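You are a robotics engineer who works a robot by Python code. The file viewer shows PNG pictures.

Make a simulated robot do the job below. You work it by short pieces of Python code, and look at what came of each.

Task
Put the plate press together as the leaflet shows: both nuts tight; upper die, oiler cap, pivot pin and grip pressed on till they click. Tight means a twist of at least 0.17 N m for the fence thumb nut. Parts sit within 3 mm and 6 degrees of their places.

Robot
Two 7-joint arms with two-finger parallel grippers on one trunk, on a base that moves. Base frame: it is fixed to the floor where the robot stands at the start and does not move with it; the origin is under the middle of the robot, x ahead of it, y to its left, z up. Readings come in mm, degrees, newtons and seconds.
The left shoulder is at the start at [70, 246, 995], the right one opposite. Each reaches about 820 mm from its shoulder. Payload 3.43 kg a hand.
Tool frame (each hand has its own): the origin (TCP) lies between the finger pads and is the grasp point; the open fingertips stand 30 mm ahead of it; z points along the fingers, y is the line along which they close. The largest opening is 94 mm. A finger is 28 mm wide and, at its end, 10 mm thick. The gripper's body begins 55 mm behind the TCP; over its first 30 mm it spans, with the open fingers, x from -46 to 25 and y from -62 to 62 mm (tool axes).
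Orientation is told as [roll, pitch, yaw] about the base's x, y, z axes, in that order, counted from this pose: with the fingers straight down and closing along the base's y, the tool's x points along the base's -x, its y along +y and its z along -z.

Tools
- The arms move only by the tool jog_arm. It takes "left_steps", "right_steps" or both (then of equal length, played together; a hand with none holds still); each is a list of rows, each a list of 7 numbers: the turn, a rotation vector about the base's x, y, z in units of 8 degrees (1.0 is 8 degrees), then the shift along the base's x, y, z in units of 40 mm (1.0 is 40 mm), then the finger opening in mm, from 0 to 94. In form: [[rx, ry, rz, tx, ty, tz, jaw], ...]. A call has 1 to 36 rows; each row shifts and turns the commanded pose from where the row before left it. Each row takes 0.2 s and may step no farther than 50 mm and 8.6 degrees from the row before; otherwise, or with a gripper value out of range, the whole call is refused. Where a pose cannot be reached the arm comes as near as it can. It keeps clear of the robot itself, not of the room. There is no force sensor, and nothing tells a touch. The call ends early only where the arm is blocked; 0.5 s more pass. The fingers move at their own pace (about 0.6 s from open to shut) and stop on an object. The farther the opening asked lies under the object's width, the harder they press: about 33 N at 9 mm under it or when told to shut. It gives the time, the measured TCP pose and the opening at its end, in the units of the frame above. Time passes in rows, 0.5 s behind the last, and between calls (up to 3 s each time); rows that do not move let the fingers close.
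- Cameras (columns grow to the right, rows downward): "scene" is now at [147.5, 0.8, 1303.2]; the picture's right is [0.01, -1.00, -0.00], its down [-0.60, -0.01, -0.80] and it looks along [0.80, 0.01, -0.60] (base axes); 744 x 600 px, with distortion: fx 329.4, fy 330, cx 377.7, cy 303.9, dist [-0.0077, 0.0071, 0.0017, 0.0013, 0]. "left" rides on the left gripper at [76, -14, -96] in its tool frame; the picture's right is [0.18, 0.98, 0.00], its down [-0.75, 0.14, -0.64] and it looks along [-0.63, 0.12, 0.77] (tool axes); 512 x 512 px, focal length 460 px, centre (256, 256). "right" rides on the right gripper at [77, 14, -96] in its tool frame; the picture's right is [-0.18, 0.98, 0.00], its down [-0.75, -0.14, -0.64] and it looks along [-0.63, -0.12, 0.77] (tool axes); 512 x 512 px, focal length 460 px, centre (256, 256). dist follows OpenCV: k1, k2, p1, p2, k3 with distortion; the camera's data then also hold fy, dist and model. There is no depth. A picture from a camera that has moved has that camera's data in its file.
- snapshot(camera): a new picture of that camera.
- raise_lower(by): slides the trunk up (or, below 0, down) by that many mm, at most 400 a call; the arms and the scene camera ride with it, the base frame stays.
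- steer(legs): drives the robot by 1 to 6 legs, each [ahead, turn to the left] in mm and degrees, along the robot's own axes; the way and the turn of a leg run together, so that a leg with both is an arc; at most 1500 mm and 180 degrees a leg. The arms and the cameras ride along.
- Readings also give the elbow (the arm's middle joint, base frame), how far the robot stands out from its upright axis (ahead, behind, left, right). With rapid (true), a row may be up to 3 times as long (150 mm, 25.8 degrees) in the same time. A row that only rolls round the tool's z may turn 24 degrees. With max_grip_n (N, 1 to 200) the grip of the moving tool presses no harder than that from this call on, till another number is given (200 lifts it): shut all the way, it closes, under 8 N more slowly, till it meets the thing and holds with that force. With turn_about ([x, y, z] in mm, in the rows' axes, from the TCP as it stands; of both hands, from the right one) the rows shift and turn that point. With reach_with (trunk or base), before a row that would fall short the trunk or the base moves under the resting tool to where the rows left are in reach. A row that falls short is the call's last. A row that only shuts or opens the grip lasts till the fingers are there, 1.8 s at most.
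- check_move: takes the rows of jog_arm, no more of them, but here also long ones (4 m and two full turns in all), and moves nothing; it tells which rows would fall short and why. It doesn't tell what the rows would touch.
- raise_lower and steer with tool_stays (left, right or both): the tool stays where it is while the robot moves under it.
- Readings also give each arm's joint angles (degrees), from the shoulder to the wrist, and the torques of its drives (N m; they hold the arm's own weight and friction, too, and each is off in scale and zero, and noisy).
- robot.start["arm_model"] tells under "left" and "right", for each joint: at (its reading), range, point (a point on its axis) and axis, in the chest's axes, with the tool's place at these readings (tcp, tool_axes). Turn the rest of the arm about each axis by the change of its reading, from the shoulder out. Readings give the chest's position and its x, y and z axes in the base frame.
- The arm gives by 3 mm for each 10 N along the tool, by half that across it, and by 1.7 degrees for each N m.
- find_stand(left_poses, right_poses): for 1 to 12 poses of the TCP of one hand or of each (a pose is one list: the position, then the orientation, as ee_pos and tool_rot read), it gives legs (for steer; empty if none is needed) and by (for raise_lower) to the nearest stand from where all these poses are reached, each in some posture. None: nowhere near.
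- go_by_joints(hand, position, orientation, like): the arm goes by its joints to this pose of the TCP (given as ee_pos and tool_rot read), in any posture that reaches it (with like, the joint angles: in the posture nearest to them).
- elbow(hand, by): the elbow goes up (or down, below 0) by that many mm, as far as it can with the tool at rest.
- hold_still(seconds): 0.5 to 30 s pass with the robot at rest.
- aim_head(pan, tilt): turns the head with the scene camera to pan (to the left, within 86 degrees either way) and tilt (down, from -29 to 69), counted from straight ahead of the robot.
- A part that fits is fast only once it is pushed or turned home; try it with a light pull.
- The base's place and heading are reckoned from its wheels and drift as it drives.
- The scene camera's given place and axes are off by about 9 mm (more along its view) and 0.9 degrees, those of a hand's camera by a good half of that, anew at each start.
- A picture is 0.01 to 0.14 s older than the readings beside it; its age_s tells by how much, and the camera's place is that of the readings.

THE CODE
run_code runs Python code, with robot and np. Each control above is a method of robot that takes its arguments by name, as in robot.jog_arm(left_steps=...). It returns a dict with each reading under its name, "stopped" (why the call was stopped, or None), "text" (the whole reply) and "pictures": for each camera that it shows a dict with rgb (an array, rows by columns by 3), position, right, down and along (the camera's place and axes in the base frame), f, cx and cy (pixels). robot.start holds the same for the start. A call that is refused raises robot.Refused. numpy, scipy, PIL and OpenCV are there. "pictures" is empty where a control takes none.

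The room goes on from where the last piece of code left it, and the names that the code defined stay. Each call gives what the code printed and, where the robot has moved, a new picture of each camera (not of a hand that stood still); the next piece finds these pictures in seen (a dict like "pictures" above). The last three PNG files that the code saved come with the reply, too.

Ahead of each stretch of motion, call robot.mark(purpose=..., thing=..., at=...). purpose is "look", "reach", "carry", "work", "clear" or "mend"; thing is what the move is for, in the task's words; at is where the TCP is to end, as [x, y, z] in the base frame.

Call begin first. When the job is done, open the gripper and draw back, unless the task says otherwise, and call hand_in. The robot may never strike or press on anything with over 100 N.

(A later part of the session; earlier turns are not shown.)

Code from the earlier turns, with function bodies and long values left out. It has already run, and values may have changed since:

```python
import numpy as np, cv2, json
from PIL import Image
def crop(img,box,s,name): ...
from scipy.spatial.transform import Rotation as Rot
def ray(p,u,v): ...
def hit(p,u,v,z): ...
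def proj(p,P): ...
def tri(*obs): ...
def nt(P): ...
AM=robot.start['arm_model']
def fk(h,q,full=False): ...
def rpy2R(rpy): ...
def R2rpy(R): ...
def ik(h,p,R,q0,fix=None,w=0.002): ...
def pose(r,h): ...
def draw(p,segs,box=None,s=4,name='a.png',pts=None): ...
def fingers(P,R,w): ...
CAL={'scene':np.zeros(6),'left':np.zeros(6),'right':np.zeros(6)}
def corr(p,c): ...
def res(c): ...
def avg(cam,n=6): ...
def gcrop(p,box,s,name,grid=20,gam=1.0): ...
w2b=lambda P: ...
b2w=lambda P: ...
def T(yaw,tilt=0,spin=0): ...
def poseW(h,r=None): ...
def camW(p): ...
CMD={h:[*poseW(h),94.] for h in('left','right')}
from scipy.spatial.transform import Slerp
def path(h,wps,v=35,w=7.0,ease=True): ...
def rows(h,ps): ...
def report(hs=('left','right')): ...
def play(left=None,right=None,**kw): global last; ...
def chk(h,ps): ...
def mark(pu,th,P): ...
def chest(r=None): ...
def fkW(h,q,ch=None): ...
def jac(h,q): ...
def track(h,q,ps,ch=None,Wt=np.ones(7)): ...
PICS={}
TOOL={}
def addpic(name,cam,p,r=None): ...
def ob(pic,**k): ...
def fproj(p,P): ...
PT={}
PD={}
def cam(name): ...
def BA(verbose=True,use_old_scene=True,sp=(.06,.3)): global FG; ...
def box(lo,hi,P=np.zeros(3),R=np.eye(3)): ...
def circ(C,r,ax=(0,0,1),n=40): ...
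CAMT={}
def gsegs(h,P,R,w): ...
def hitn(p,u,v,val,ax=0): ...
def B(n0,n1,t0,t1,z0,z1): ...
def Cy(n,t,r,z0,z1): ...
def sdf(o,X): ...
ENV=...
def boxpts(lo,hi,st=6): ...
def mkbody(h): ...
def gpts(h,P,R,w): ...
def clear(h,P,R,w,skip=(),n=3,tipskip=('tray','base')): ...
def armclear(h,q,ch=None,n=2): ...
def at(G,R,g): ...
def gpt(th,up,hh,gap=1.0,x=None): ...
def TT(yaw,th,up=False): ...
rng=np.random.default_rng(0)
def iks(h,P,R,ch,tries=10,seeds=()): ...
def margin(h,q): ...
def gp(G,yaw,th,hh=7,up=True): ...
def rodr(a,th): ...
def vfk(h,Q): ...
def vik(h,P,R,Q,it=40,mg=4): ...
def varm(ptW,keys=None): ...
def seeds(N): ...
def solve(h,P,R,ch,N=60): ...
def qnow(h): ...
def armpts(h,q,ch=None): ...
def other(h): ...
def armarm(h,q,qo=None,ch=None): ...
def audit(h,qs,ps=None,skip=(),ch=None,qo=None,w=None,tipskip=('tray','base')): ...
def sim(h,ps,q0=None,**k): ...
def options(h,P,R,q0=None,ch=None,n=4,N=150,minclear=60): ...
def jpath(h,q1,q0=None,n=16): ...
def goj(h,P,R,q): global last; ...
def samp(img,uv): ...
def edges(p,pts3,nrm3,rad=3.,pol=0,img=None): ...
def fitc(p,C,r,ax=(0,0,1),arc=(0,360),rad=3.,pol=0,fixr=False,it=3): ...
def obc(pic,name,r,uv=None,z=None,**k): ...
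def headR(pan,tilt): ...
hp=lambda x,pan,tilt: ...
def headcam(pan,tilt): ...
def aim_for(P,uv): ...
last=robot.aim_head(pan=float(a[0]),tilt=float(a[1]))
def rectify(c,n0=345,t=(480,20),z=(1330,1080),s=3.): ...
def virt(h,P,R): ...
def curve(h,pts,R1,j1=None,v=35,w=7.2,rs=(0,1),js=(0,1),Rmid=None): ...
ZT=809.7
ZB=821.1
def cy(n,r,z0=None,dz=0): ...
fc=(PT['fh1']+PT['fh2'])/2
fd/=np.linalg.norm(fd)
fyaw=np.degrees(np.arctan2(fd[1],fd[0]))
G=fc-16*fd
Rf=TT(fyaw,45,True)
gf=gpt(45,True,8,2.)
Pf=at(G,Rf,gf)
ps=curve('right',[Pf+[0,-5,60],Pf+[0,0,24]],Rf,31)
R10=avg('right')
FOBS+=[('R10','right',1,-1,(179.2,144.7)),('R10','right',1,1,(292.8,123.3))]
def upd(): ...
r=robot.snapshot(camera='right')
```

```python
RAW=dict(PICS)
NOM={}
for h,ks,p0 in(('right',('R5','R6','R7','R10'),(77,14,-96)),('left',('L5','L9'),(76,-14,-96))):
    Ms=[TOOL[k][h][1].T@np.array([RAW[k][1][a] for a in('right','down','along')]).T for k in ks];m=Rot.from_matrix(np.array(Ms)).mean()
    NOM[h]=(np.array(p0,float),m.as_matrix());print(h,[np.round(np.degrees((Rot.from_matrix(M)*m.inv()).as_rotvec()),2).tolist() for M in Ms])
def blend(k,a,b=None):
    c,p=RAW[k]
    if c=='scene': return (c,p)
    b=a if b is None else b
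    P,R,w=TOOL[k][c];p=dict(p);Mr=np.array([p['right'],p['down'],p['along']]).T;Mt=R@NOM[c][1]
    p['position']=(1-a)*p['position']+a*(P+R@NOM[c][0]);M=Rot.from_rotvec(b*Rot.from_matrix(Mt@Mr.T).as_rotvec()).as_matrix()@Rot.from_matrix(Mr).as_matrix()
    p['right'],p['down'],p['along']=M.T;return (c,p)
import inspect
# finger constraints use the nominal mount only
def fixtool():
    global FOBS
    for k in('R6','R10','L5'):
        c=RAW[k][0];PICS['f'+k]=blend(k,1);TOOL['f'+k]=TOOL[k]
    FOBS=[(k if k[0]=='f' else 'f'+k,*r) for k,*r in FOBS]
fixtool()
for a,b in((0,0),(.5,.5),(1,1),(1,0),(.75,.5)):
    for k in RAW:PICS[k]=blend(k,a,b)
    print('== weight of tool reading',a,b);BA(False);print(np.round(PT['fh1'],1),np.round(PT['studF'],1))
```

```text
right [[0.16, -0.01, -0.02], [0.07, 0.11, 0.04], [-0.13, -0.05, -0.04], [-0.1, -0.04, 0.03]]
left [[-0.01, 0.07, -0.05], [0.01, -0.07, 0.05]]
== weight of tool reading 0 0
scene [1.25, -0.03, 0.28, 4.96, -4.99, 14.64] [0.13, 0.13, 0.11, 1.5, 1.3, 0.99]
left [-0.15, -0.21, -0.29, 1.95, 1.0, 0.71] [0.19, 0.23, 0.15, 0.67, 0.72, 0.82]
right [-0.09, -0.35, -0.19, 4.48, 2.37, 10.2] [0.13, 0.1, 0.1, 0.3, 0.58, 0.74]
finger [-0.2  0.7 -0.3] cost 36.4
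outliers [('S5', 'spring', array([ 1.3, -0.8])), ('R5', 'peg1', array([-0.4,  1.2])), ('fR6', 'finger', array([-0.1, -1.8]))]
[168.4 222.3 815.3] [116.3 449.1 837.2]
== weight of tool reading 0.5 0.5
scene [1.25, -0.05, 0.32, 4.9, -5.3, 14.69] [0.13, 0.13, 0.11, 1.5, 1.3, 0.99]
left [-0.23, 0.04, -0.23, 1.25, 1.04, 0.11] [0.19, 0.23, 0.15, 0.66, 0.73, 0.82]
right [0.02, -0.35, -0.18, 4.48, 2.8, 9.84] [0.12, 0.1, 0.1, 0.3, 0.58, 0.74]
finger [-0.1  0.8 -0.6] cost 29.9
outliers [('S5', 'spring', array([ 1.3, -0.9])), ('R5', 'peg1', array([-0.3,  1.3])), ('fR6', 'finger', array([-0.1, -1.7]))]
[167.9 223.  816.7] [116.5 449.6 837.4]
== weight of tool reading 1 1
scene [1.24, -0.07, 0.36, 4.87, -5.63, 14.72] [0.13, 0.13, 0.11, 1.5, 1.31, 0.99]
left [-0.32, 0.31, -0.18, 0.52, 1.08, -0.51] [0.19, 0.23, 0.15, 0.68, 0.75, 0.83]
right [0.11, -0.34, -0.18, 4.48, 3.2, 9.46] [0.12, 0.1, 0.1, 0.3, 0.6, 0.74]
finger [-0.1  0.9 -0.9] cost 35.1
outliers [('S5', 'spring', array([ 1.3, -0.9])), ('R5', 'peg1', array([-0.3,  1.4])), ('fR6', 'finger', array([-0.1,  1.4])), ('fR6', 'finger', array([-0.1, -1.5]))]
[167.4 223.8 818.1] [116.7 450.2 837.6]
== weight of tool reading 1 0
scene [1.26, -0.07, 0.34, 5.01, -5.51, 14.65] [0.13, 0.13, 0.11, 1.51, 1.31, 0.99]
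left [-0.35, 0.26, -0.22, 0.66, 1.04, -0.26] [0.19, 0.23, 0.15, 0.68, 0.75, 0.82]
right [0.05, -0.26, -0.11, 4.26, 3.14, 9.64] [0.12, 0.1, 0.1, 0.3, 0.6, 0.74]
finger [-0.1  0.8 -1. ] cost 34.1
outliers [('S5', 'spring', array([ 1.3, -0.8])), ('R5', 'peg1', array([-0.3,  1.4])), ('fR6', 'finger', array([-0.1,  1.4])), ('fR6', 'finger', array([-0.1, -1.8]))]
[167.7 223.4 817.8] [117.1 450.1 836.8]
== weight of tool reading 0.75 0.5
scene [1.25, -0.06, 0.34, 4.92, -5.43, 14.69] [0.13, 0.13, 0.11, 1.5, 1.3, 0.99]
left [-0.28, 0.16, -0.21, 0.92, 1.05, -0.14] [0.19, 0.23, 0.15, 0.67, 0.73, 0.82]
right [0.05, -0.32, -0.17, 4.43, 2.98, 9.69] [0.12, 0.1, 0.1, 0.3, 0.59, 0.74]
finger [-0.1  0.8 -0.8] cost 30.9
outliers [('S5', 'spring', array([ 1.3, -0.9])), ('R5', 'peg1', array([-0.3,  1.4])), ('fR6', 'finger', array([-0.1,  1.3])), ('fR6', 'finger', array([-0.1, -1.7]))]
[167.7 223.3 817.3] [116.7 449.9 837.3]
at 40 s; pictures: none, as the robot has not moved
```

```python
def addpic(name,c,p,r=None):
    RAW[name]=(c,camW(p));TOOL[name]={h:(*poseW(h,r),(r or last)[h+'_grip_width']) for h in('left','right')}
    TOOL[name]['cmd']={h:list(CMD[h]) for h in CMD};TOOL[name]['q']={h:qnow(h) for h in CMD}
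    PICS[name]=blend(name,.5)
def shot(name,c,n=5): p=avg(c,n);addpic(name,c,p);return p
def upd():
    for h in('right','left'):
        p=corr(dict(position=NOM[h][0],right=NOM[h][1][:,0],down=NOM[h][1][:,1],along=NOM[h][1][:,2]),CAL[h]);CAMT[h]=(p['position'],np.array([p['right'],p['down'],p['along']]).T)
def toolof(name):
    h=PICS[name][0];c=cam(name);R=np.array([c['right'],c['down'],c['along']]).T@CAMT[h][1].T;return c['position']-R@CAMT[h][0],R
for k in RAW:PICS[k]=blend(k,.5)
_BA=BA
def BA(v=False): _BA(v,sp=(.06,.55));upd()
BA()
for n in('fh1','fh2','fb1','fb3','washerA','nutA','studF','studR','studFb','anvil'):print(n,np.round(PT[n],2).tolist())
for k in('R7','R10'):print(k,toolof(k)[0],TOOL[k]['right'][0])
print(CMD['right'][0])
gcrop(R10,(215,35,255,75),14,'a.png',10,.6)
c=cam('R10');print(fitc(c,PT['fh1']-[0,0,4],3.4,arc=(200,300),fixr=True))
Image.fromarray(np.hstack([draw(c,[circ(PT['fh1']-[0,0,d],3.45) for d in(0,4)],(215,35,255,75),14,None),draw(c,[circ(PT['fh2']-[0,0,d],3.45) for d in(0,4)],(245,285,285,325),14,None)])).point(lambda v:255*(v/255)**.6).save('a.png')
```

```text
scene [1.24, -0.05, 0.31, 4.76, -5.39, 14.64] [0.13, 0.14, 0.12, 1.62, 1.35, 1.04]
left [-0.21, 0.04, -0.23, 1.24, 1.12, 0.13] [0.21, 0.24, 0.15, 0.69, 0.77, 0.86]
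right [0.02, -0.32, -0.19, 4.43, 2.83, 9.86] [0.13, 0.12, 0.11, 0.34, 0.62, 0.79]
finger [-0.1  0.8 -0.6] cost 29.2
outliers [('S5', 'spring', array([ 1.3, -0.9])), ('R5', 'peg1', array([-0.4,  1.3])), ('fR6', 'finger', array([-0.1, -1.7]))]
fh1 [167.92, 223.08, 816.61]
fh2 [161.3, 131.25, 816.62]
fb1 [154.76, 204.33, 828.25]
fb3 [150.96, 152.53, 828.81]
washerA [243.46, 306.93, 813.8]
nutA [251.1, 221.29, 826.94]
studF [116.45, 449.73, 837.52]
studR [208.53, 449.62, 837.52]
studFb [116.45, 449.74, 821.62]
anvil [162.7, 495.63, 835.62]
R7 [160.8 135.8 945.8] [160.  136.8 945.6]
R10 [164.9 148.4 865.3] [164.2 149.4 866.1]
[163.7 149.  866.8]
Traceback (most recent call last):
  File "code47", line 20, in <module>
    c=cam('R10');print(fitc(c,PT['fh1']-[0,0,4],3.4,arc=(200,300),fixr=True))
                       ~~~~^^^^^^^^^^^^^^^^^^^^^^^^^^^^^^^^^^^^^^^^^^^^^^^^^
  File "code31", line 22, in fitc
    s=least_squares(lambda x:np.r_[f(x),x[2]*1e-3],np.zeros(3),loss='cauchy',f_scale=.35);C=C+s.x[0]*u+s.x[1]*v;r=r+(0 if fixr else s.x[2])
ValueError: Residuals are not finite in the initial point.
at 40 s; pictures: a.png
```

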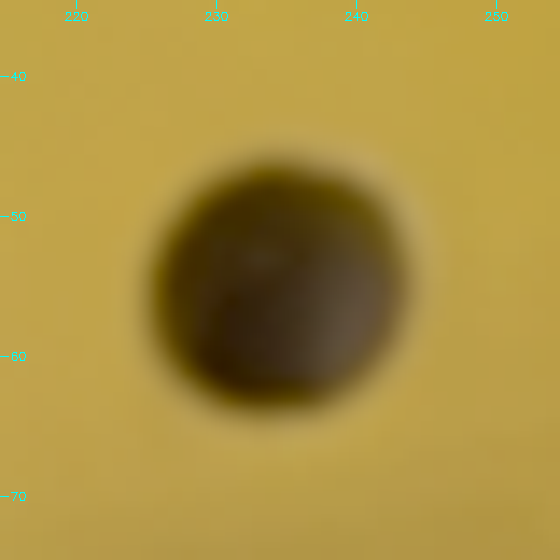

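```python
ZT=812.2;ZB=821.6;ENV['tray']=B(20,288,15,346,798,ZT)
def rel(h,pic,P,R=None):
    "command that brings the tool to P,R, given where picture pic shows it"
    Pn,Rn=toolof(pic);Pc,Rc,_=TOOL[pic]['cmd'][h]
    return Pc+(np.array(P)-Pn),(Rc if R is None else R@Rn.T@Rc)
def jaw(h,j,n=1,**kw): return play(**{h:[(CMD[h][0],CMD[h][1],j)]*n},**kw)
fc=(PT['fh1']+PT['fh2'])/2;fd=PT['fh1']-PT['fh2'];fd[2]=0;fd/=np.linalg.norm(fd);fyaw=np.degrees(np.arctan2(fd[1],fd[0]))
G=fc-16*fd;G[2]=ZT+8.5;Rf=TT(fyaw,45,True);Pf=at(G,Rf,gf)
P,R=rel('right','R10',Pf,Rf);print(Pf,P)
ps=path('right',[(P,R,31)],v=14)
play(right=ps+[(P,R,0)])
R11=shot('R11','right')
```

```text
Traceback (most recent call last):
  File "code48", line 10, in <module>
    P,R=rel('right','R10',Pf,Rf);print(Pf,P)
        ~~~^^^^^^^^^^^^^^^^^^^^^
  File "code48", line 5, in rel
    Pn,Rn=toolof(pic);Pc,Rc,_=TOOL[pic]['cmd'][h]
                              ~~~~~~~~~^^^^^^^
KeyError: 'cmd'
at 40 s; pictures: none, as the robot has not moved
```

```python
TOOL['R10']['cmd']={h:list(CMD[h]) for h in CMD}
P,R=rel('right','R10',Pf,Rf);print(Pf,P)
ps=path('right',[(P,R,31)],v=14)
play(right=ps+[(P,R,31),(P,R,0)])
R11=shot('R11','right')
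```

```text
[162.6 149.9 845.8] [161.5 150.6 847.3]
["right joints allow a turn about the tool's z of: [120.0, -220.0]"]
right P [162.1 150.7 847. ] err [ 0.6  0.2 -0.3] rot err [-0.1 -0.  -0.1] jaw 23.1 elbow [  13.5  141.2 1261.3] q [125.5, -1.2, -22.6, 104.4, 97.2, -80.3, 45.5]
at 41 s; pictures: scene, right
```

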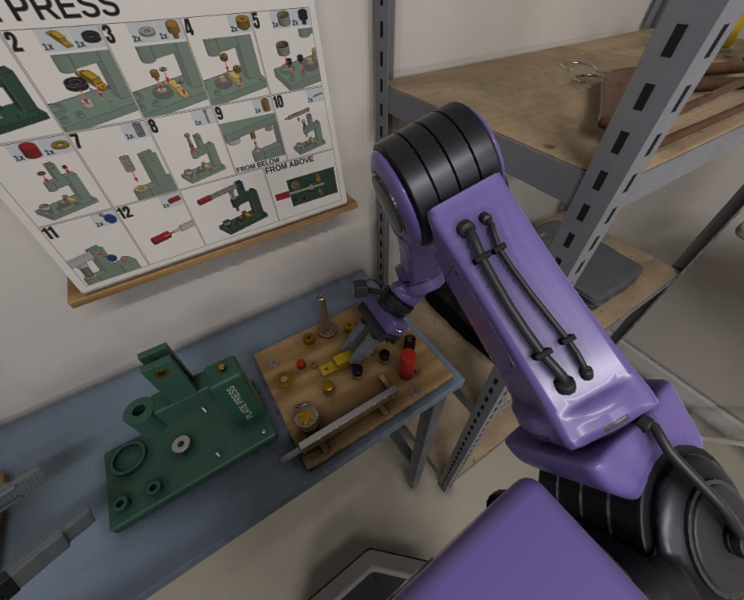

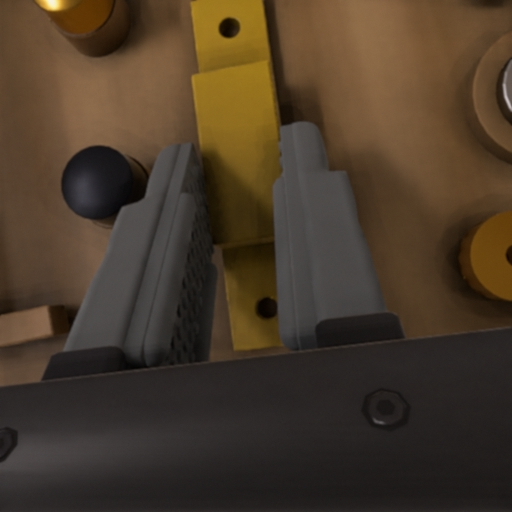

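```python
def inhand(pic,uv,r,z,**k):
    c=cam(pic);C,r,e=fitc(c,hit(c,*uv,z),r,**k);P,R=toolof(pic);return R.T@(C-P),fproj(c,C)[0],r
h1,uv1,_=inhand('R11',(229,27),3.45,PT['fh1'][2]);h2,uv2,_=inhand('R11',(266.5,307),3.45,PT['fh1'][2],arc=(60,300),fixr=True)
print(h1,h2,uv1,uv2,np.linalg.norm(h1-h2),toolof('R11')[0])
ENV.pop('fence')
P0=CMD['right'][0];R1=TT(0,45,True);Ppre=np.array([62,432,886.])
ps=curve('right',[P0+[0,0,30],(140,200,915),(70,320,915),Ppre],R1,rs=(.1,.9))
sim('right',ps,w=24,skip=('peg1',))
def heldclear(ps,pts,skip=()):
    out={}
    for i,(P,R,j) in enumerate(ps):
        X=pts@R.T+P
        for k,o in ENV.items():
            d=round(float(sdf(o,X).min()),1)
            if k not in skip and d<out.get(k,(99,))[0]:out[k]=(d,i)
    print(' held',sorted([(v[0],k,v[1]) for k,v in out.items()])[:4])
Pt,Rt=toolof('R11');fpts=(boxpts((-58,-12,0),(58,12,16.5))@Rot.from_euler('z',fyaw,degrees=True).as_matrix().T+[*fc[:2],ZT]-Pt)@Rt
heldclear(ps,fpts);print(len(ps))
```

```text
[31.1 -0.1 72.9] [-34.1  -0.1   8.1] [228.9  27.4] [265.9 308.2] 91.915421999848 [161.7 149.8 846.4]
 UNREACHED 237.4 [6, 7, 8, 9, 10, 11, 12, 13, 14]
 arm [(83, 'topshelf', 0), (98, 'ledge', 0), (112, 'grip', 0)] grip [(20.2, 'grip', 0), (33.3, 'lever*', 12), (40.5, 'pin', 0), (41.0, 'studF*', 14)] arms 225 jmargin 2 end q [165, -21, 8, 141, 161, -25, 53]
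 held [(-8.7, 'col', 11), (15.4, 'studF', 14), (21.4, 'peg2', 0), (22.8, 'peg1', 0)]
15
at 41 s; pictures: none, as the robot has not moved
```

```python
def vtrack(h,Q,ps,ch,it=5):
    c,M=ch;out=[];oks=[]
    for p in ps:
        Q,ok,pt=vik(h,np.tile(M.T@(p[0]-c),(len(Q),1)),np.tile(M.T@p[1],(len(Q),1,1)),Q,it=it,mg=1);out.append((Q,pt@M.T+c));oks.append(ok)
    return out,np.array(oks)
def chain(h,start,legs):
    sv=CMD[h];CMD[h]=list(start);ps=[];idx=[]
    for pts,R in legs:
        p=curve(h,pts,R);ps+=p;CMD[h]=list(p[-1]);idx.append(len(ps))
    CMD[h]=sv;return ps,idx
def up(P,z): return np.array(P)+[0,0,z]
Pr,Rr=gp((251,56,817),-15,50);Pa,Ra=gp((162.7,495.6,828),0,50);Pw,Rw=gp((243.5,307,813),10,35);Ps,Rs=gp((116.5,449.7,838),0,35);Pd,Rd=gp((123.5,240,828),0,50);Pn,Rn=gp((233,131,820),0,50)
legs=[([up(P0,30),(120,200,925),(55,340,925),(60,432,890),(135,450,860)],R1),([(60,440,900),(60,300,950),up(Pr,100),Pr],Rr),([up(Pr,100),(60,300,950),(70,480,900),Pa],Ra),([(70,480,900),(70,330,950),up(Pw,80),Pw],Rw),([up(Pw,80),(70,330,950),Ps],Rs),([up(Ps,30),(70,330,930),Pd],Rd),([up(Pd,60),(70,480,900),Pa],Ra),([(70,480,900),(70,300,950),up(Pn,80),Pn],Rn),([up(Pn,80),(70,330,950),Ps],TT(35,50,True)),([Ps],TT(-35,50,True))]
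psall,idx=chain('right',CMD['right'],legs);print(idx)
c0,M0=chest()
for dn in(0,-70,-140):
  for dz in(-150,0,140):
    ch=(c0+[dn,0,dz],M0);Q,pt,cl=solve('right',P0,Rf,ch,120)
    if not len(Q):continue
    out,oks=vtrack('right',Q,psall,ch);fail=np.where(oks.all(0),len(psall),np.argmin(oks,0));cl=np.min([varm(p,['post','topshelf']) for q_,p in out],0);rg=np.array(AM['right']['range']);mg=np.min([np.minimum(q_-rg[:,0],rg[:,1]-q_).min(1) for q_,p in out],0)
    s=''
    for br in(-1,1):
        m=np.where(np.sign(Q[:,5])==br)[0]
        if len(m): i=m[np.argmax(fail[m]*100+np.minimum(cl[m],60)+mg[m])];s+=' | br%d fail %d clear %d mg %d q %s'%(br,fail[i],cl[i],mg[i],np.round(Q[i]).astype(int).tolist())
    print(dn,dz,s)
```

```text
[15, 35, 56, 72, 85, 95, 108, 127, 143, 154]
0 -150  | br-1 fail 3 clear -72 mg 1 q [152, 5, -19, 109, 75, -81, 67] | br1 fail 5 clear -74 mg 1 q [85, 79, 97, 109, 105, 80, -83]
0 0  | br-1 fail 5 clear 55 mg 1 q [129, 12, -14, 104, 79, -67, 46] | br1 fail 5 clear 49 mg 1 q [130, 15, -12, 104, -140, 65, -168]
0 140  | br-1 fail 154 clear -90 mg 5 q [100, 42, 20, 87, 31, -43, 54] | br1 fail 154 clear 13 mg 1 q [94, -11, -34, 87, -109, 93, 168]
-70 -150  | br-1 fail 5 clear -30 mg 1 q [144, 34, 7, 92, 34, -68, 92] | br1 fail 154 clear -65 mg 7 q [115, 64, 61, 92, 122, 75, -94]
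-70 0  | br-1 fail 154 clear -71 mg 4 q [121, 38, 15, 86, 30, -56, 77] | br1 fail 154 clear -69 mg 4 q [46, 58, 127, 86, 87, 82, -95]
-70 140  | br-1 fail 154 clear -72 mg 13 q [96, 25, 10, 68, 56, -59, 57] | br1 fail 154 clear -72 mg 13 q [63, 51, 84, 68, 122, 60, -114]
-140 -150  | br-1 fail 8 clear 36 mg 1 q [131, 17, -3, 70, 63, -85, 90] | br1 fail 154 clear -33 mg 1 q [125, 38, 29, 70, 158, 77, -117]
-140 0  | br-1 fail 154 clear -19 mg 1 q [108, 32, 23, 63, 33, -68, 86] | br1 fail 154 clear -46 mg 8 q [111, 18, 2, 64, -160, 74, -146]
-140 140  | br-1 fail 154 clear -37 mg 1 q [77, 27, 44, 37, 24, -71, 83] | br1 fail 154 clear -39 mg 4 q [83, 16, 6, 37, -157, 76, -149]
at 41 s; pictures: none, as the robot has not moved
```

```python
def dpplan(h,poses,ch,q0=None,N=200,minclear=55,show=True,Wq=np.array([1,1,1,1,.6,.6,.4])):
    L=[];rg=np.array(AM[h]['range'])
    for n,P,R in poses:
        Q,pt,cl=solve(h,P,R,ch,N)
        if not len(Q): print('none for',n);return
        mg=np.minimum(Q-rg[:,0],rg[:,1]-Q).min(1);L.append((Q,4*np.maximum(0,minclear-cl)+4*np.maximum(0,20-mg)+1.5*np.maximum(0,35-np.abs(Q[:,5])),cl,mg))
    cost=L[0][1]+(0 if q0 is None else np.linalg.norm((L[0][0]-q0)*Wq,axis=1));bk=[]
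    for a,b in zip(L,L[1:]):
        D=np.linalg.norm((a[0][:,None]-b[0][None])*Wq,axis=2)+cost[:,None];bk.append(D.argmin(0));cost=D.min(0)+b[1]
    i=cost.argmin();tot=cost[i];I=[i]
    for b in bk[::-1]: I.append(b[I[-1]])
    I=I[::-1];print('total',int(tot))
    if show:
        for (n,_,_),l,i in zip(poses,L,I):print('  %-8s'%n,np.round(l[0][i]).astype(int).tolist(),'clear',int(l[2][i]),'mg',int(l[3][i]))
    return [l[0][i] for l,i in zip(L,I)]
poses=[('fenceP',np.array([100,445,880.]),R1),('ring',up(Pr,50),Rr),('anvil',Pa+[-30,0,30],Ra),('washer',up(Pw,50),Rw),('stud',up(Ps,20),Rs),('ldie',up(Pd,50),Rd),('anvil',Pa+[-30,0,30],Ra),('nutB',up(Pn,50),Rn),('n+',*gp((116.5,449.7,838),35,55)),('n-',*gp((116.5,449.7,838),-35,55))]
for dn,dz in((0,0),(0,140),(-70,60)):
    print(dn,dz);ch=(c0+[dn,0,dz],M0);q0=track('right',qnow('right'),[(P0,Rf)]*6,ch)[-1][0];print('  now     ',np.round(q0));qs=dpplan('right',poses,ch,q0)
```

```text
0 0
  now      [125.  -1. -22. 104.  97. -81.  46.]
none for ldie
0 140
  now      [101.   4. -18.  87. 102. -75.  37.]
total 822
  fenceP   [85, -3, 52, 102, 5, 95, 102] clear 106 mg 19
  ring     [114, 15, 0, 108, -5, 53, 157] clear 68 mg 15
  anvil    [74, -6, 61, 90, -7, 102, 89] clear 94 mg 16
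  washer   [100, 20, 41, 99, 29, 47, 93] clear 55 mg 42
  stud     [89, -1, 55, 100, 22, 83, 99] clear 81 mg 21
  ldie     [105, 18, 25, 129, -13, 87, 123] clear 58 mg 14
  anvil    [71, -5, 62, 90, -10, 103, 86] clear 95 mg 17
  nutB     [114, 17, 6, 113, -16, 56, 149] clear 64 mg 23
  n+       [93, -2, 34, 108, -21, 71, 117] clear 110 mg 21
  n-       [56, -13, 70, 71, -33, 139, 78] clear 105 mg 10
-70 60
  now      [109.   3. -20.  80.  96. -80.  54.]
total 775
  fenceP   [105, -4, 51, 102, 28, 79, 104] clear 122 mg 19
  ring     [124, 14, 1, 102, 10, 35, 151] clear 63 mg 20
  anvil    [91, -5, 61, 90, 12, 91, 89] clear 112 mg 17
  washer   [108, 20, 45, 91, 54, 43, 71] clear 56 mg 42
  stud     [108, -3, 52, 97, 46, 68, 96] clear 90 mg 20
  ldie     [125, 17, 24, 128, 7, 66, 126] clear 58 mg 15
  anvil    [91, -6, 61, 90, 13, 90, 90] clear 112 mg 17
  nutB     [126, 13, 5, 108, -5, 37, 154] clear 69 mg 18
  n+       [110, -1, 34, 109, -9, 54, 126] clear 114 mg 21
  n-       [73, -12, 71, 72, -15, 133, 78] clear 117 mg 11
at 41 s; pictures: none, as the robot has not moved
```

```python
ch=(c0+[0,0,140],M0)
ql=qnow('left')
for dz in(35,70,105,140): ql=track('left',ql,[CMD['left']]*2,(c0+[0,0,dz],M0))[-1][0]
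print('left',ql,armclear('left',ql,ch))
Ppre=np.array([62,432,900.])
o=options('right',Ppre,R1,q0=[85,-3,52,102,5,95,102],ch=ch,n=2)
for q in o:
    qs=jpath('right',q,n=21);audit('right',qs,ch=ch,qo=ql,w=24);pp=[(*fkW('right',x,ch)[:2],24) for x in qs];heldclear(pp,fpts)
    print([np.round(p[0]).astype(int).tolist() for p in pp[::2]]);print([int(np.degrees(np.arccos((p[1]@Rt.T)[2,2]))) for p in pp[::2]])
```

```text
left [ 99.9  71.1  29.5 107.3  48.8 -38.7  33.6] [(78, 'tpins'), (91, 'pole')]
0 [86, -1, 53, 111, 1, 104, 101] cost 13 clear 137 mg 21 elbow [  46.  179. 1221.]
1 [63, 11, 70, 111, -26, 117, 72] cost 42 clear 115 mg 32 elbow [  14.  118. 1116.]
 arm [(37, 'topshelf', 0), (81, 'col', 12), (86, 'lever', 12)] grip [(-14.0, 'bench*', 8), (-13.7, 'cup*', 12), (-8.0, 'lever*', 11), (-6.3, 'lsup2*', 11)] arms 97 jmargin 22 end q [86, -1, 53, 111, 1, 104, 101]
 held [(-14.0, 'bench', 6), (-11.5, 'base', 17), (-9.5, 'ldie', 4), (-7.1, 'tray', 6)]
[[161, 150, 988], [141, 173, 928], [117, 194, 877], [96, 216, 838], [80, 240, 811], [71, 270, 795], [67, 306, 793], [66, 344, 805], [67, 381, 828], [66, 412, 862], [62, 432, 900]]
Traceback (most recent call last):
  File "code53", line 10, in <module>
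    print([np.round(p[0]).astype(int).tolist() for p in pp[::2]]);print([int(np.degrees(np.arccos((p[1]@Rt.T)[2,2]))) for p in pp[::2]])
                                                                         ~~~^^^^^^^^^^^^^^^^^^^^^^^^^^^^^^^^^^^^^^^^^
ValueError: cannot convert float NaN to integer
at 41 s; pictures: none, as the robot has not moved
```

```python
sv=CMD['right'];CMD['right']=[sv[0]+[0,0,140],sv[1],0]
for via in([(120,290,960)],[(150,230,980),(85,340,940)],[(80,260,960)]):
  for rs in((0,1),(0,.6),(.3,1)):
    ps=curve('right',via+[(62,432,886)],R1,rs=rs);o=track('right',qnow('right'),ps,ch);print(via,rs,len(ps));audit('right',[a[0] for a in o],ps,ch=ch,qo=ql,w=24);heldclear(ps,fpts)
    print('   err',round(max(a[1] for a in o),1),'min|q6|',int(min(abs(a[0][5]) for a in o)),'max step',int(np.abs(np.diff([a[0] for a in o],axis=0)).max()))
CMD['right']=sv
```

```text
[(120, 290, 960)] (0, 1) 13
 arm [(63, 'topshelf', 0), (124, 'ledge', 0), (137, 'post', 0)] grip [(13.8, 'col*', 7), (35.2, 'arm*', 8), (41.0, 'studF*', 12), (44.5, 'lever*', 11)] arms 260 jmargin 9 end q [161, -3, 4, 129, 149, -10, 41]
 held [(-20.1, 'col', 8), (7.4, 'arm', 7), (15.4, 'studF', 12), (26.0, 'oiler', 5)]
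   err 346.5 min|q6| 10 max step 17
[(120, 290, 960)] (0, 0.6) 17
 arm [(53, 'topshelf', 0), (102, 'post', 16), (121, 'ledge', 0)] grip [(11.3, 'col*', 11), (32.3, 'arm*', 13), (41.0, 'studF*', 16), (42.6, 'oiler*', 11)] arms 295 jmargin -26 end q [172, -8, -17, 168, 154, -49, 33]
 held [(-18.3, 'col', 13), (15.4, 'studF', 16), (22.9, 'arm', 13), (30.8, 'base', 16)]
   err 360.7 min|q6| 47 max step 15
[(120, 290, 960)] (0.3, 1) 16
 arm [(68, 'topshelf', 0), (110, 'ledge', 0), (130, 'leaf', 0)] grip [(9.0, 'col*', 9), (38.0, 'arm*', 10), (41.0, 'studF*', 15), (44.7, 'lever*', 14)] arms 208 jmargin 1 end q [166, -17, 13, 135, 163, -15, 46]
 held [(-20.4, 'col', 7), (-0.6, 'arm', 8), (15.4, 'studF', 15), (22.7, 'oiler', 5)]
   err 293.3 min|q6| 14 max step 14
[(150, 230, 980), (85, 340, 940)] (0, 1) 13
 arm [(64, 'topshelf', 0), (120, 'ledge', 0), (138, 'post', 0)] grip [(28.1, 'col*', 8), (41.0, 'studF*', 12), (43.4, 'lever*', 10), (48.9, 'arm*', 8)] arms 261 jmargin 11 end q [158, -4, 4, 126, 148, -9, 42]
 held [(-19.4, 'col', 8), (11.0, 'arm', 8), (15.4, 'studF', 12), (23.9, 'oiler', 5)]
   err 345.5 min|q6| 9 max step 17
[(150, 230, 980), (85, 340, 940)] (0, 0.6) 17
 arm [(54, 'topshelf', 0), (119, 'ledge', 0), (134, 'post', 0)] grip [(22.5, 'col*', 11), (41.0, 'studF*', 16), (42.1, 'lever*', 14), (44.0, 'arm*', 13)] arms 278 jmargin 2 end q [164, -13, 9, 135, 162, -15, 42]
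 held [(-17.2, 'col', 13), (15.4, 'studF', 16), (24.5, 'arm', 13), (30.8, 'base', 16)]
   err 308.5 min|q6| 15 max step 13
[(150, 230, 980), (85, 340, 940)] (0.3, 1) 16
 arm [(68, 'topshelf', 0), (104, 'ledge', 0), (124, 'leaf', 0)] grip [(23.8, 'col*', 9), (41.0, 'studF*', 15), (43.8, 'lever*', 13), (49.8, 'arm*', 11)] arms 231 jmargin 9 end q [151, -2, 0, 123, 150, -15, 39]
 held [(-16.4, 'col', 7), (4.8, 'arm', 8), (15.4, 'studF', 15), (21.5, 'oiler', 5)]
   err 350.1 min|q6| 14 max step 18
[(80, 260, 960)] (0, 1) 13
 arm [(58, 'topshelf', 0), (118, 'post', 7), (138, 'ledge', 0)] grip [(38.8, 'lever*', 10), (41.0, 'studF*', 12), (42.1, 'col*', 8), (56.6, 'cup*', 8)] arms 280 jmargin -25 end q [169, 2, -11, 169, 153, -49, 6]
 held [(-8.1, 'col', 8), (15.4, 'studF', 12), (18.5, 'arm', 8), (30.8, 'base', 12)]
   err 313.9 min|q6| 49 max step 23
[(80, 260, 960)] (0, 0.6) 17
 arm [(35, 'topshelf', 11), (39, 'post', 11), (130, 'ledge', 0)] grip [(36.7, 'lever*', 14), (41.0, 'studF*', 16), (43.5, 'col*', 12), (54.3, 'cup*', 13)] arms 309 jmargin 2 end q [161, 4, -9, 142, 153, -27, 31]
 held [(-8.0, 'col', 13), (15.4, 'studF', 16), (30.8, 'base', 16), (32.0, 'arm', 13)]
   err 360.8 min|q6| 27 max step 21
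[(80, 260, 960)] (0.3, 1) 16
 arm [(60, 'topshelf', 0), (101, 'post', 14), (125, 'ledge', 0)] grip [(38.5, 'col*', 10), (40.3, 'lever*', 13), (41.0, 'studF*', 15), (56.7, 'cup*', 10)] arms 251 jmargin 9 end q [149, 5, -6, 127, 151, -23, 33]
 held [(-6.2, 'col', 11), (15.4, 'studF', 15), (18.8, 'arm', 9), (30.7, 'lever', 12)]
   err 363.2 min|q6| 22 max step 17
at 41 s; pictures: none, as the robot has not moved
```

```python
def vpath(h,q0,Q1,ch,n=15):
    s=np.linspace(0,1,n);QQ=(q0+(Q1[:,None]-q0)*s[None,:,None]).reshape(-1,7);t,R,pt,J=vfk(h,QQ);c,M=ch
    return (t@M.T+c).reshape(len(Q1),n,3),(M@R).reshape(len(Q1),n,3,3),(pt@M.T+c)
def vclear(Ps,Rs,pts,keys):
    X=np.einsum('anij,kj->anki',Rs,pts)+Ps[:,:,None];sh=X.shape[:3];X=X.reshape(-1,3)
    return np.min([sdf(ENV[k],X).reshape(sh).min((1,2)) for k in keys],0)
GC=np.vstack([boxpts((-14,-28,-55),(14,28,30),28),boxpts((-46,-50,-100),(25,50,-55),50),[[75,14,-100]]])
res=[];q0=qnow('right')
for P in((60,230,1000),(90,200,1000),(50,280,990),(110,230,1040),(60,260,1040)):
  for yaw,th in((60,45),(45,45),(30,45),(60,35),(45,55),(20,35)):
    R=TT(yaw,th,True);Q,pt,cl=solve('right',np.array(P,float),R,ch,60);m=(Q[:,5]>15)&(cl>55);Q=Q[m]
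    if not len(Q):continue
    Ps_,Rs_,pts_=vpath('right',q0,Q,ch);ca=varm(pts_,['post','topshelf']).reshape(len(Q),-1).min(1);cg=vclear(Ps_,Rs_,np.vstack([GC,fpts[::15]]),list(ENV))
    sag=min(P[2],987)-Ps_[:,:,2].min(1);mg=np.array([margin('right',q) for q in Q])
    for i in range(len(Q)):res.append((np.linalg.norm((Q[i]-q0)*[1,1,1,1,.6,.6,.4])+np.linalg.norm((Q[i]-[86,-1,53,111,1,104,101])*[1,1,1,1,.6,.6,.4])+3*max(0,sag[i]-40)+3*max(0,40-cg[i])+3*max(0,45-ca[i])+3*max(0,15-mg[i]),P,yaw,th,Q[i],sag[i],cg[i],ca[i]))
res.sort(key=lambda r:r[0])
for r in res[:8]:print(int(r[0]),r[1:4],np.round(r[4]).astype(int).tolist(),np.round(r[5:]))
```

```text
at 41 s; pictures: none, as the robot has not moved
```

```python
res=[]
for P in((160,200,1000),(160,240,1000),(190,220,1020),(130,260,990),(100,290,980),(150,200,960),(60,330,980),(40,380,990),(170,250,1050)):
  for yaw,th in((70,45),(50,45),(30,45),(10,45),(60,30),(30,30),(0,30)):
    R=TT(yaw,th,True);Q,pt,cl=solve('right',np.array(P,float),R,ch,60);m=(Q[:,5]>12)&(cl>45);Q=Q[m]
    if not len(Q):continue
    Ps_,Rs_,pts_=vpath('right',q0,Q,ch);ca=varm(pts_,['post','topshelf']).reshape(len(Q),-1).min(1);cg=vclear(Ps_,Rs_,np.vstack([GC,fpts[::15]]),list(ENV))
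    sag=min(P[2],987)-Ps_[:,:,2].min(1);mg=np.array([margin('right',q) for q in Q])
    for i in range(len(Q)):res.append((np.linalg.norm((Q[i]-q0)*[1,1,1,1,.6,.6,.4])+np.linalg.norm((Q[i]-[86,-1,53,111,1,104,101])*[1,1,1,1,.6,.6,.4])+3*max(0,sag[i]-40)+3*max(0,40-cg[i])+3*max(0,45-ca[i])+3*max(0,15-mg[i]),P,yaw,th,Q[i],sag[i],cg[i],ca[i]))
res.sort(key=lambda r:r[0]);print(len(res),ch[0])
seen_=set()
for r in res:
    if r[1:4] in seen_:continue
    seen_.add(r[1:4]);print(int(r[0]),r[1:4],np.round(r[4]).astype(int).tolist(),np.round(r[5:]))
    if len(seen_)>9:break
```

```text
396 [-316.2  384.7 1255.9]
198 ((190, 220, 1020), 0, 30) [140, 18, 21, 123, 59, 34, 98] [34. 45. 38.]
200 ((160, 240, 1000), 0, 30) [142, 2, 18, 127, 48, 26, 128] [36. 68. 38.]
201 ((160, 240, 1000), 30, 30) [141, 15, 14, 127, 24, 13, 116] [39. 61. 38.]
205 ((170, 250, 1050), 0, 30) [148, 9, 23, 127, 70, 30, 100] [12. 54. 38.]
208 ((160, 200, 1000), 0, 30) [142, 14, 15, 129, 43, 30, 118] [42. 40. 38.]
224 ((100, 290, 980), 0, 30) [144, -12, 26, 133, 42, 30, 149] [37. 45. 38.]
240 ((130, 260, 990), 30, 30) [140, 13, 17, 131, 18, 20, 123] [49. 44. 38.]
243 ((170, 250, 1050), 30, 45) [148, 15, 11, 133, -18, 27, 152] [37. 46. 38.]
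249 ((130, 260, 990), 0, 30) [147, -16, 17, 131, 28, 19, 167] [33. 58. 38.]
252 ((150, 200, 960), 0, 30) [138, -3, 9, 128, 15, 25, 160] [34. 29. 38.]
at 41 s; pictures: none, as the robot has not moved
```

```python
Pv,Rv=np.array([150,240,1000.]),TT(10,30,True)
ov=options('right',Pv,Rv,q0=[140,6,19,127,42,26,124],ch=ch,n=2,minclear=45);qv=ov[0]
qs=jpath('right',qv);audit('right',qs,ch=ch,qo=ql,w=24);pp=[(*fkW('right',x,ch)[:2],24) for x in qs];heldclear(pp,fpts);print([np.round(p[0]).astype(int).tolist() for p in pp[::3]])
sv=CMD['right'];CMD['right']=[Pv,Rv,0]
Ppre=np.array([58,432,886.])
for via in([(65,310,950),(45,380,905)],[(85,280,945),(45,370,900)]):
  for rs in((0,1),(.3,1)):
    ps=curve('right',via+[Ppre],R1,rs=rs);o=track('right',qv,ps,ch);print(via,rs,len(ps));audit('right',[a[0] for a in o],ps,ch=ch,qo=ql,w=24);heldclear(ps,fpts)
    print('   err',round(max(a[1] for a in o),1),'min|q6|',int(min(abs(a[0][5]) for a in o)),'max step',int(np.abs(np.diff([a[0] for a in o],axis=0)).max()))
CMD['right']=sv
```

```text
0 [142, 8, 17, 130, 37, 25, 124] cost 36 clear 99 mg 14 elbow [ -41.  112. 1466.]
1 [146, -7, 12, 130, 10, 17, 166] cost 96 clear 156 mg 5 elbow [ -58.  187. 1478.]
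 arm [(37, 'topshelf', 0), (99, 'post', 15), (103, 'ledge', 0)] grip [(74.7, 'ram*', 0), (77.3, 'peg1*', 7), (86.1, 'ledge', 5), (87.0, 'ldie*', 9)] arms 298 jmargin 14 end q [142, 8, 17, 130, 37, 25, 124]
 held [(53.1, 'ldie', 8), (57.3, 'wpeg', 8), (61.6, 'cap', 9), (63.2, 'tray', 8)]
[[161, 150, 988], [146, 168, 963], [134, 184, 948], [130, 198, 948], [137, 216, 965], [150, 240, 1000]]
[(65, 310, 950), (45, 380, 905)] (0, 1) 9
 arm [(99, 'post', 0), (132, 'topshelf', 0), (144, 'clevis', 8)] grip [(26.5, 'lever*', 6), (43.8, 'studF*', 8), (53.0, 'col*', 8), (54.7, 'cup*', 5)] arms 99 jmargin 2 end q [104, -21, 40, 110, 25, 83, 128]
 held [(5.5, 'col', 7), (15.4, 'studF', 8), (30.8, 'base', 8), (30.9, 'lever', 6)]
   err 0.0 min|q6| 36 max step 10
[(65, 310, 950), (45, 380, 905)] (0.3, 1) 9
 arm [(101, 'post', 0), (134, 'topshelf', 0), (143, 'clevis', 8)] grip [(26.4, 'lever*', 6), (43.8, 'studF*', 8), (53.0, 'col*', 8), (54.8, 'cup*', 5)] arms 99 jmargin 2 end q [104, -21, 41, 110, 24, 84, 128]
 held [(5.7, 'col', 7), (15.4, 'studF', 8), (30.8, 'base', 8), (30.9, 'lever', 6)]
   err 0.0 min|q6| 32 max step 9
[(85, 280, 945), (45, 370, 900)] (0, 1) 9
 arm [(96, 'post', 0), (128, 'topshelf', 0), (144, 'clevis', 8)] grip [(22.4, 'lever*', 6), (43.7, 'cup*', 4), (43.8, 'studF*', 8), (53.0, 'col*', 8)] arms 99 jmargin 2 end q [104, -21, 40, 110, 24, 84, 128]
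 held [(5.0, 'col', 7), (15.4, 'studF', 8), (24.9, 'lever', 5), (30.8, 'base', 8)]
   err 0.0 min|q6| 37 max step 10
[(85, 280, 945), (45, 370, 900)] (0.3, 1) 9
 arm [(97, 'post', 0), (130, 'topshelf', 0), (144, 'clevis', 8)] grip [(22.3, 'lever*', 6), (43.5, 'cup*', 4), (43.8, 'studF*', 8), (53.0, 'col*', 8)] arms 99 jmargin 2 end q [104, -21, 40, 110, 25, 83, 128]
 held [(5.2, 'col', 7), (15.4, 'studF', 8), (24.4, 'lever', 5), (30.8, 'base', 8)]
   err 0.0 min|q6| 33 max step 9
at 41 s; pictures: none, as the robot has not moved
```

```python
Ppre=np.array([46,434,888.])
o2=options('right',Ppre,R1,q0=[90,0,50,115,1,104,104],ch=ch,n=1)
qs=jpath('right',o2[0],qv);audit('right',qs,ch=ch,qo=ql,w=24);pp=[(*fkW('right',x,ch)[:2],24) for x in qs];heldclear(pp,fpts);print([np.round(p[0]).astype(int).tolist() for p in pp[::3]])
for q2 in(14,20):
    qv2,e=ik('right',M0.T@(Pv-ch[0]),M0.T@Rv,qv,fix=(1,q2));print(np.round(qv2),e)
    qs=jpath('right',qv2);audit('right',qs,ch=ch,qo=ql,w=24)
    sv=CMD['right'];CMD['right']=[Pv,Rv,0]
    ps=curve('right',[(62,300,955),(38,375,912),Ppre],R1,rs=(.2,1));o=track('right',qv2,ps,ch);audit('right',[a[0] for a in o],ps,ch=ch,qo=ql,w=24);heldclear(ps,fpts);CMD['right']=sv
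```

```text
0 [79, 0, 55, 111, -7, 110, 95] cost 14 clear 143 mg 23 elbow [  41.  171. 1186.]
 arm [(99, 'post', 0), (116, 'clevis', 7), (122, 'col', 7)] grip [(-9.9, 'col*', 7), (22.2, 'arm*', 8), (38.2, 'oiler*', 6), (39.3, 'studF*', 12)] arms 103 jmargin 14 end q [79, 0, 55, 111, -7, 110, 95]
 held [(-18.9, 'col', 9), (17.1, 'studF', 15), (31.0, 'lever', 11), (32.8, 'base', 15)]
[[150, 240, 1000], [148, 281, 961], [135, 328, 931], [112, 374, 910], [82, 411, 897], [46, 434, 888]]
[140.  14.  20. 130.  41.  30. 113.] 4.5943489349624905e-05
 arm [(37, 'topshelf', 0), (73, 'post', 15), (103, 'ledge', 0)] grip [(73.1, 'peg1*', 7), (74.7, 'ram*', 0), (81.7, 'ldie*', 8), (87.1, 'ledge', 5)] arms 298 jmargin 14 end q [140, 14, 20, 130, 41, 30, 113]
 arm [(74, 'post', 0), (118, 'topshelf', 0), (151, 'clevis', 8)] grip [(30.2, 'lever*', 6), (53.7, 'studF*', 8), (58.9, 'bench*', 8), (61.2, 'cup*', 5)] arms 103 jmargin 2 end q [104, -21, 41, 111, 24, 86, 128]
 held [(14.9, 'col', 7), (17.1, 'studF', 8), (32.8, 'base', 8), (34.2, 'lever', 6)]
[138.  20.  22. 130.  43.  35. 104.] 7.319119391924356e-05
 arm [(37, 'topshelf', 0), (47, 'post', 15), (103, 'ledge', 0)] grip [(67.5, 'peg1*', 7), (74.3, 'ram*', 1), (75.1, 'ldie*', 8), (86.9, 'lever*', 8)] arms 298 jmargin 14 end q [138, 20, 22, 130, 43, 35, 104]
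 arm [(51, 'post', 0), (102, 'topshelf', 0), (151, 'clevis', 8)] grip [(30.2, 'lever*', 6), (53.7, 'studF*', 8), (58.9, 'bench*', 8), (61.2, 'cup*', 5)] arms 103 jmargin 2 end q [103, -21, 42, 111, 24, 86, 127]
 held [(14.9, 'col', 7), (17.1, 'studF', 8), (32.8, 'base', 8), (34.2, 'lever', 6)]
at 41 s; pictures: none, as the robot has not moved
```

```python
mark('carry','fence',[135,450,855])
last=robot.raise_lower(by=140,tool_stays='left');print(last['stopped'],last['chest position'],last['trunk travel left (down, up)'])
CMD['right']=[*poseW('right'),0];CMD['left']=[*poseW('left'),94];report()
assert not last['stopped'] and last['right_grip_width']>20
goj('right',Pv,Rv,qv)
assert not last['stopped'] and qnow('right')[5]>12
ps=curve('right',[(62,300,955),(38,375,912),Ppre],R1,rs=(.2,1));sim('right',ps,w=24);heldclear(ps,fpts)
play(right=ps)
R12=shot('R12','right');L12=shot('L12','left')
```

```text
None [677.3, 566.7, 1253.7] [-834.0, 6.0]
left P [120.6 636.  924.4] err [0. 0. 0.] rot err [0. 0. 0.] jaw 93.8 elbow [-151.1  907.  1244.1] q [100.2, 71.5, 29.6, 107.6, 48.0, -38.3, 34.0]
right P [161.9 150.4 987. ] err [0. 0. 0.] rot err [0. 0. 0.] jaw 23.1 elbow [  12.2  144.8 1399.5] q [125.6, -1.9, -23.1, 104.6, 97.9, -81.1, 45.8]
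Traceback (most recent call last):
  File "code59", line 6, in <module>
    goj('right',Pv,Rv,qv)
    ~~~^^^^^^^^^^^^^^^^^^
  File "code29", line 46, in goj
    last=robot.go_by_joints(hand=h,position=w2b(P).tolist(),orientation=R2rpy(RW@R).tolist(),like=[float(x) for x in q])
Refused: it found no way there; nothing moved
at 44 s; pictures: scene, right
```

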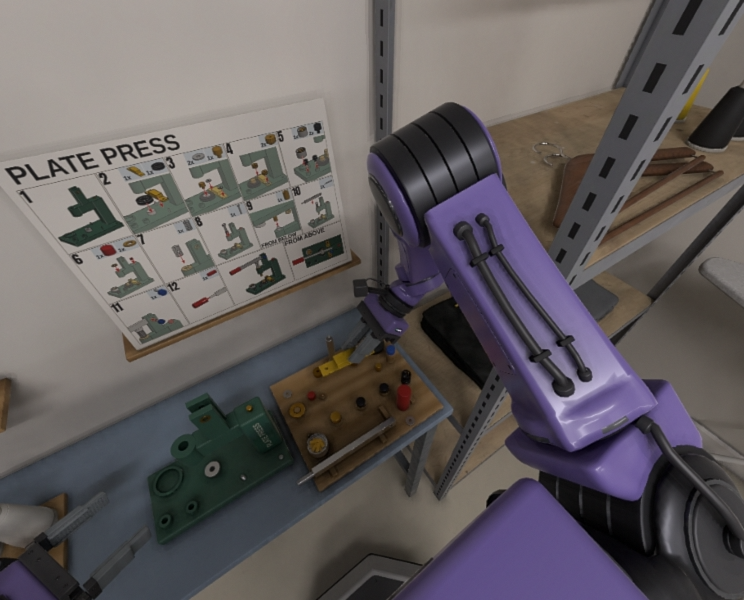

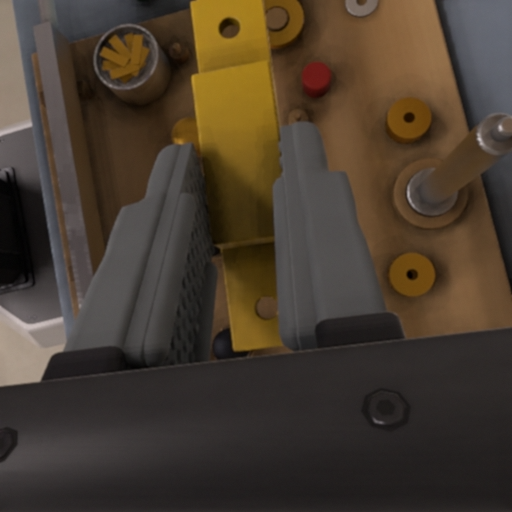

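```python
R12=shot('R12','right')
def rows_from_q(h,qs,Pend,Rend,j0,j1=None,v=35,w=7.,js=(0,1)):
    F=[fkW(h,q)[:2] for q in qs];n=len(F);P0,R0,_=CMD[h];j1=j0 if j1 is None else j1
    d0=P0-F[0][0];d1=Pend-F[-1][0];r0=Rot.from_matrix(R0@F[0][1].T).as_rotvec();r1=Rot.from_matrix(Rend@F[-1][1].T).as_rotvec();s=np.linspace(0,1,n)
    return [(F[i][0]+d0*(1-s[i])+d1*s[i],Rot.from_rotvec(r0*(1-s[i])+r1*s[i]).as_matrix()@F[i][1],j0+(j1-j0)*np.clip((s[i]-js[0])/(js[1]-js[0]),0,1)) for i in range(n)]
def resample(dense,v=35,w=7.,ease=True):
    c=np.r_[0,np.cumsum([max(np.linalg.norm(b[0]-a[0])/v,np.degrees(Rot.from_matrix(b[1]@a[1].T).magnitude())/w,1e-6) for a,b in zip(dense,dense[1:])])]
    n=int(np.ceil(c[-1]));s=np.arange(1,n+1)/n
    if ease and n>=3:s=np.r_[s[:-1],1-.35/n,1]
    sl=Slerp(c,Rot.from_matrix(np.array([d[1] for d in dense])));X=np.array([d[0] for d in dense]);J=np.array([d[2] for d in dense])
    return [(np.array([np.interp(x,c,X[:,k]) for k in range(3)]),sl(min(x,c[-1])).as_matrix(),float(np.interp(x,c,J))) for x in s*c[-1]]
def robust(h,ps,q0=None,n=6):
    for i in range(n):
        o=track(h,(qnow(h) if q0 is None else q0)+rng.normal(0,.5,7),ps,Wt=np.exp(rng.normal(0,.5,7)));Q=np.array([a[0] for a in o])
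        print('  ',np.round(Q[-1]).astype(int).tolist(),'err',round(max(a[1] for a in o),1),'step',int(np.abs(np.diff(Q,axis=0)).max()),min(armclear(h,q,n=1)[0] for q in Q))
Pv2=np.array([125,250,985.]);qv2=options('right',Pv2,TT(20,30,True),q0=[135,8,19,127,35,28,120],n=1,minclear=60)[0]
d1=rows_from_q('right',jpath('right',qv2,n=40),Pv2,TT(20,30,True),0)
sv=CMD['right'];CMD['right']=list(d1[-1]);d2=curve('right',[(62,305,955),(38,375,912),Ppre],R1,rs=(.1,1),v=5,w=1);CMD['right']=sv
ps=resample(d1+d2);print(len(ps));sim('right',ps,w=24);heldclear(ps,fpts);robust('right',ps);chk('right',ps)
print([np.round(p[0]).astype(int).tolist() for p in ps])
```

```text
0 [142, 5, 15, 134, 14, 24, 141] cost 65 clear 115 mg 10 elbow [ -38.  129. 1465.]
22
 UNREACHED 287.2 [14, 15, 16, 17, 18, 19, 20, 21]
 arm [(48, 'topshelf', 0), (105, 'ledge', 0), (125, 'leaf', 0)] grip [(30.2, 'lever*', 19), (53.7, 'studF*', 21), (58.9, 'bench*', 21), (61.1, 'cup*', 18)] arms 280 jmargin 1 end q [169, -22, 13, 140, 159, -19, 55]
 held [(15.2, 'col', 20), (17.1, 'studF', 21), (26.8, 'ldie', 7), (32.8, 'base', 21)]
   [169, -22, 14, 140, 159, -19, 56] err 287.0 step 18 (48, 'topshelf')
   [169, -22, 14, 140, 159, -19, 56] err 287.0 step 18 (48, 'topshelf')
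   [169, -21, 13, 140, 161, -19, 53] err 289.3 step 19 (48, 'topshelf')
   [168, -21, 12, 140, 160, -20, 54] err 289.1 step 19 (48, 'topshelf')
   [169, -20, 13, 140, 162, -18, 52] err 290.0 step 22 (48, 'topshelf')
   [169, -22, 13, 140, 160, -19, 55] err 287.4 step 19 (48, 'topshelf')
every row is in reach
[[153, 154, 978], [144, 158, 970], [135, 161, 962], [126, 164, 954], [117, 167, 947], [109, 170, 941], [102, 174, 937], [99, 178, 935], [99, 184, 936], [103, 194, 941], [108, 206, 949], [115, 220, 960], [121, 236, 973], [120, 253, 984], [93, 271, 974], [71, 292, 962], [55, 318, 947], [44, 344, 930], [38, 373, 913], [40, 403, 899], [43, 423, 892], [46, 434, 888]]
at 44 s; pictures: scene
```

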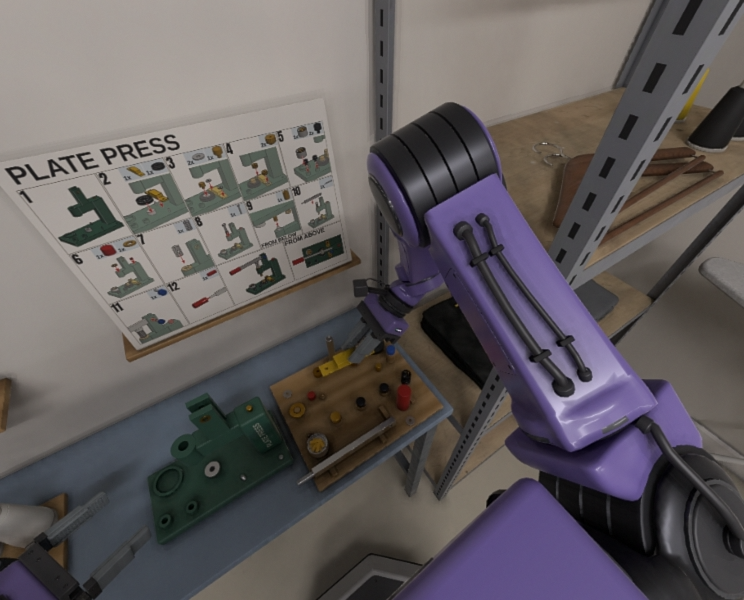

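```python
print({k:v for k,v in robot.check_move(right_steps=rows('right',ps)).items() if k!='pictures'})
Pv,Rv=np.array([165,250,1045.]),TT(0,30,True)
qv=options('right',Pv,Rv,q0=[146,12,24,127,70,34,98],n=1,minclear=60)[0]
qs=jpath('right',qv);audit('right',qs,w=24);pp=[(*fkW('right',x)[:2],24) for x in qs];heldclear(pp,fpts);print([np.round(p[0]).astype(int).tolist() for p in pp[::3]])
sv=CMD['right'];CMD['right']=[Pv,Rv,0]
ps=curve('right',[(80,300,975),(38,375,915),Ppre],R1,rs=(.2,1));CMD['right']=sv
sim('right',ps,q0=qv,w=24);heldclear(ps,fpts);robust('right',ps,qv,3)
```

```text
{'stopped': None, 'text': 'every row is in reach', 'every row is in reach': ''}
0 [148, 11, 23, 128, 67, 32, 102] cost 26 clear 86 mg 16 elbow [ -61.  102. 1481.]
 arm [(37, 'topshelf', 0), (86, 'post', 15), (102, 'ledge', 0)] grip [(57.9, 'ram*', 4), (64.3, 'ledge', 7), (86.9, 'leaf', 7), (87.2, 'topshelf', 0)] arms 301 jmargin 16 end q [148, 11, 23, 128, 67, 32, 102]
 held [(63.8, 'ledge', 15), (67.1, 'ram', 4), (90.4, 'col', 7), (91.1, 'cap', 7)]
[[163, 150, 988], [172, 177, 973], [175, 202, 970], [174, 223, 980], [171, 239, 1005], [165, 250, 1045]]
 arm [(92, 'post', 0), (136, 'topshelf', 0), (152, 'clevis', 9)] grip [(31.0, 'lever*', 7), (49.2, 'col*', 3), (53.7, 'studF*', 9), (58.9, 'bench*', 9)] arms 103 jmargin 1 end q [104, -22, 42, 111, 25, 86, 128]
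 held [(14.7, 'col', 5), (17.1, 'studF', 9), (32.8, 'base', 9), (35.3, 'lever', 7)]
   [101, -19, 43, 111, 21, 89, 124] err 0.0 step 9 (92, 'post')
   [104, -21, 42, 111, 24, 87, 127] err 0.0 step 9 (93, 'post')
   [104, -22, 42, 111, 24, 86, 128] err 0.0 step 11 (120, 'post')
at 44 s; pictures: scene
```

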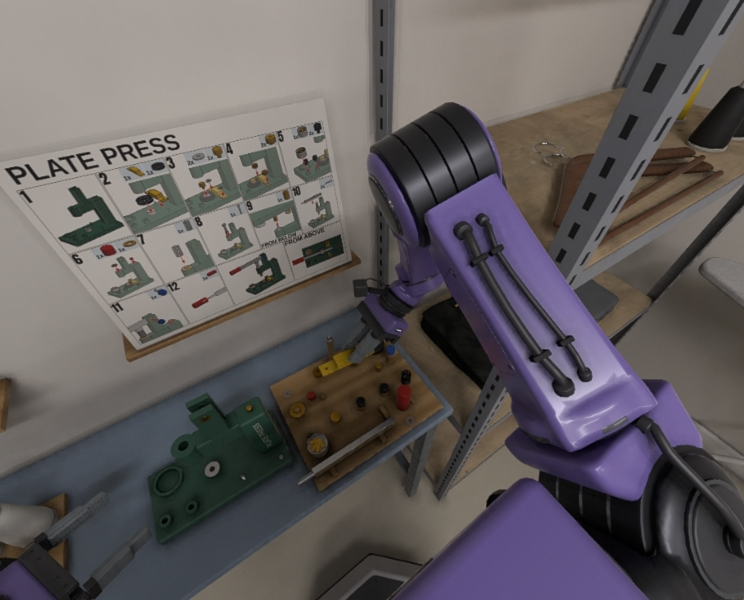

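```python
goj('right',Pv,Rv,qv)
assert not last['stopped'] and qnow('right')[5]>12
ps=curve('right',[(80,300,975),(38,375,915),Ppre],R1,rs=(.2,1));sim('right',ps,w=24)
play(right=ps)
R13=shot('R13','right');L13=shot('L13','left')
```

```text
Traceback (most recent call last):
  File "code62", line 2, in <module>
    goj('right',Pv,Rv,qv)
    ~~~^^^^^^^^^^^^^^^^^^
  File "code29", line 46, in goj
    last=robot.go_by_joints(hand=h,position=w2b(P).tolist(),orientation=R2rpy(RW@R).tolist(),like=[float(x) for x in q])
Refused: it found no way there; nothing moved
at 44 s; pictures: scene
```

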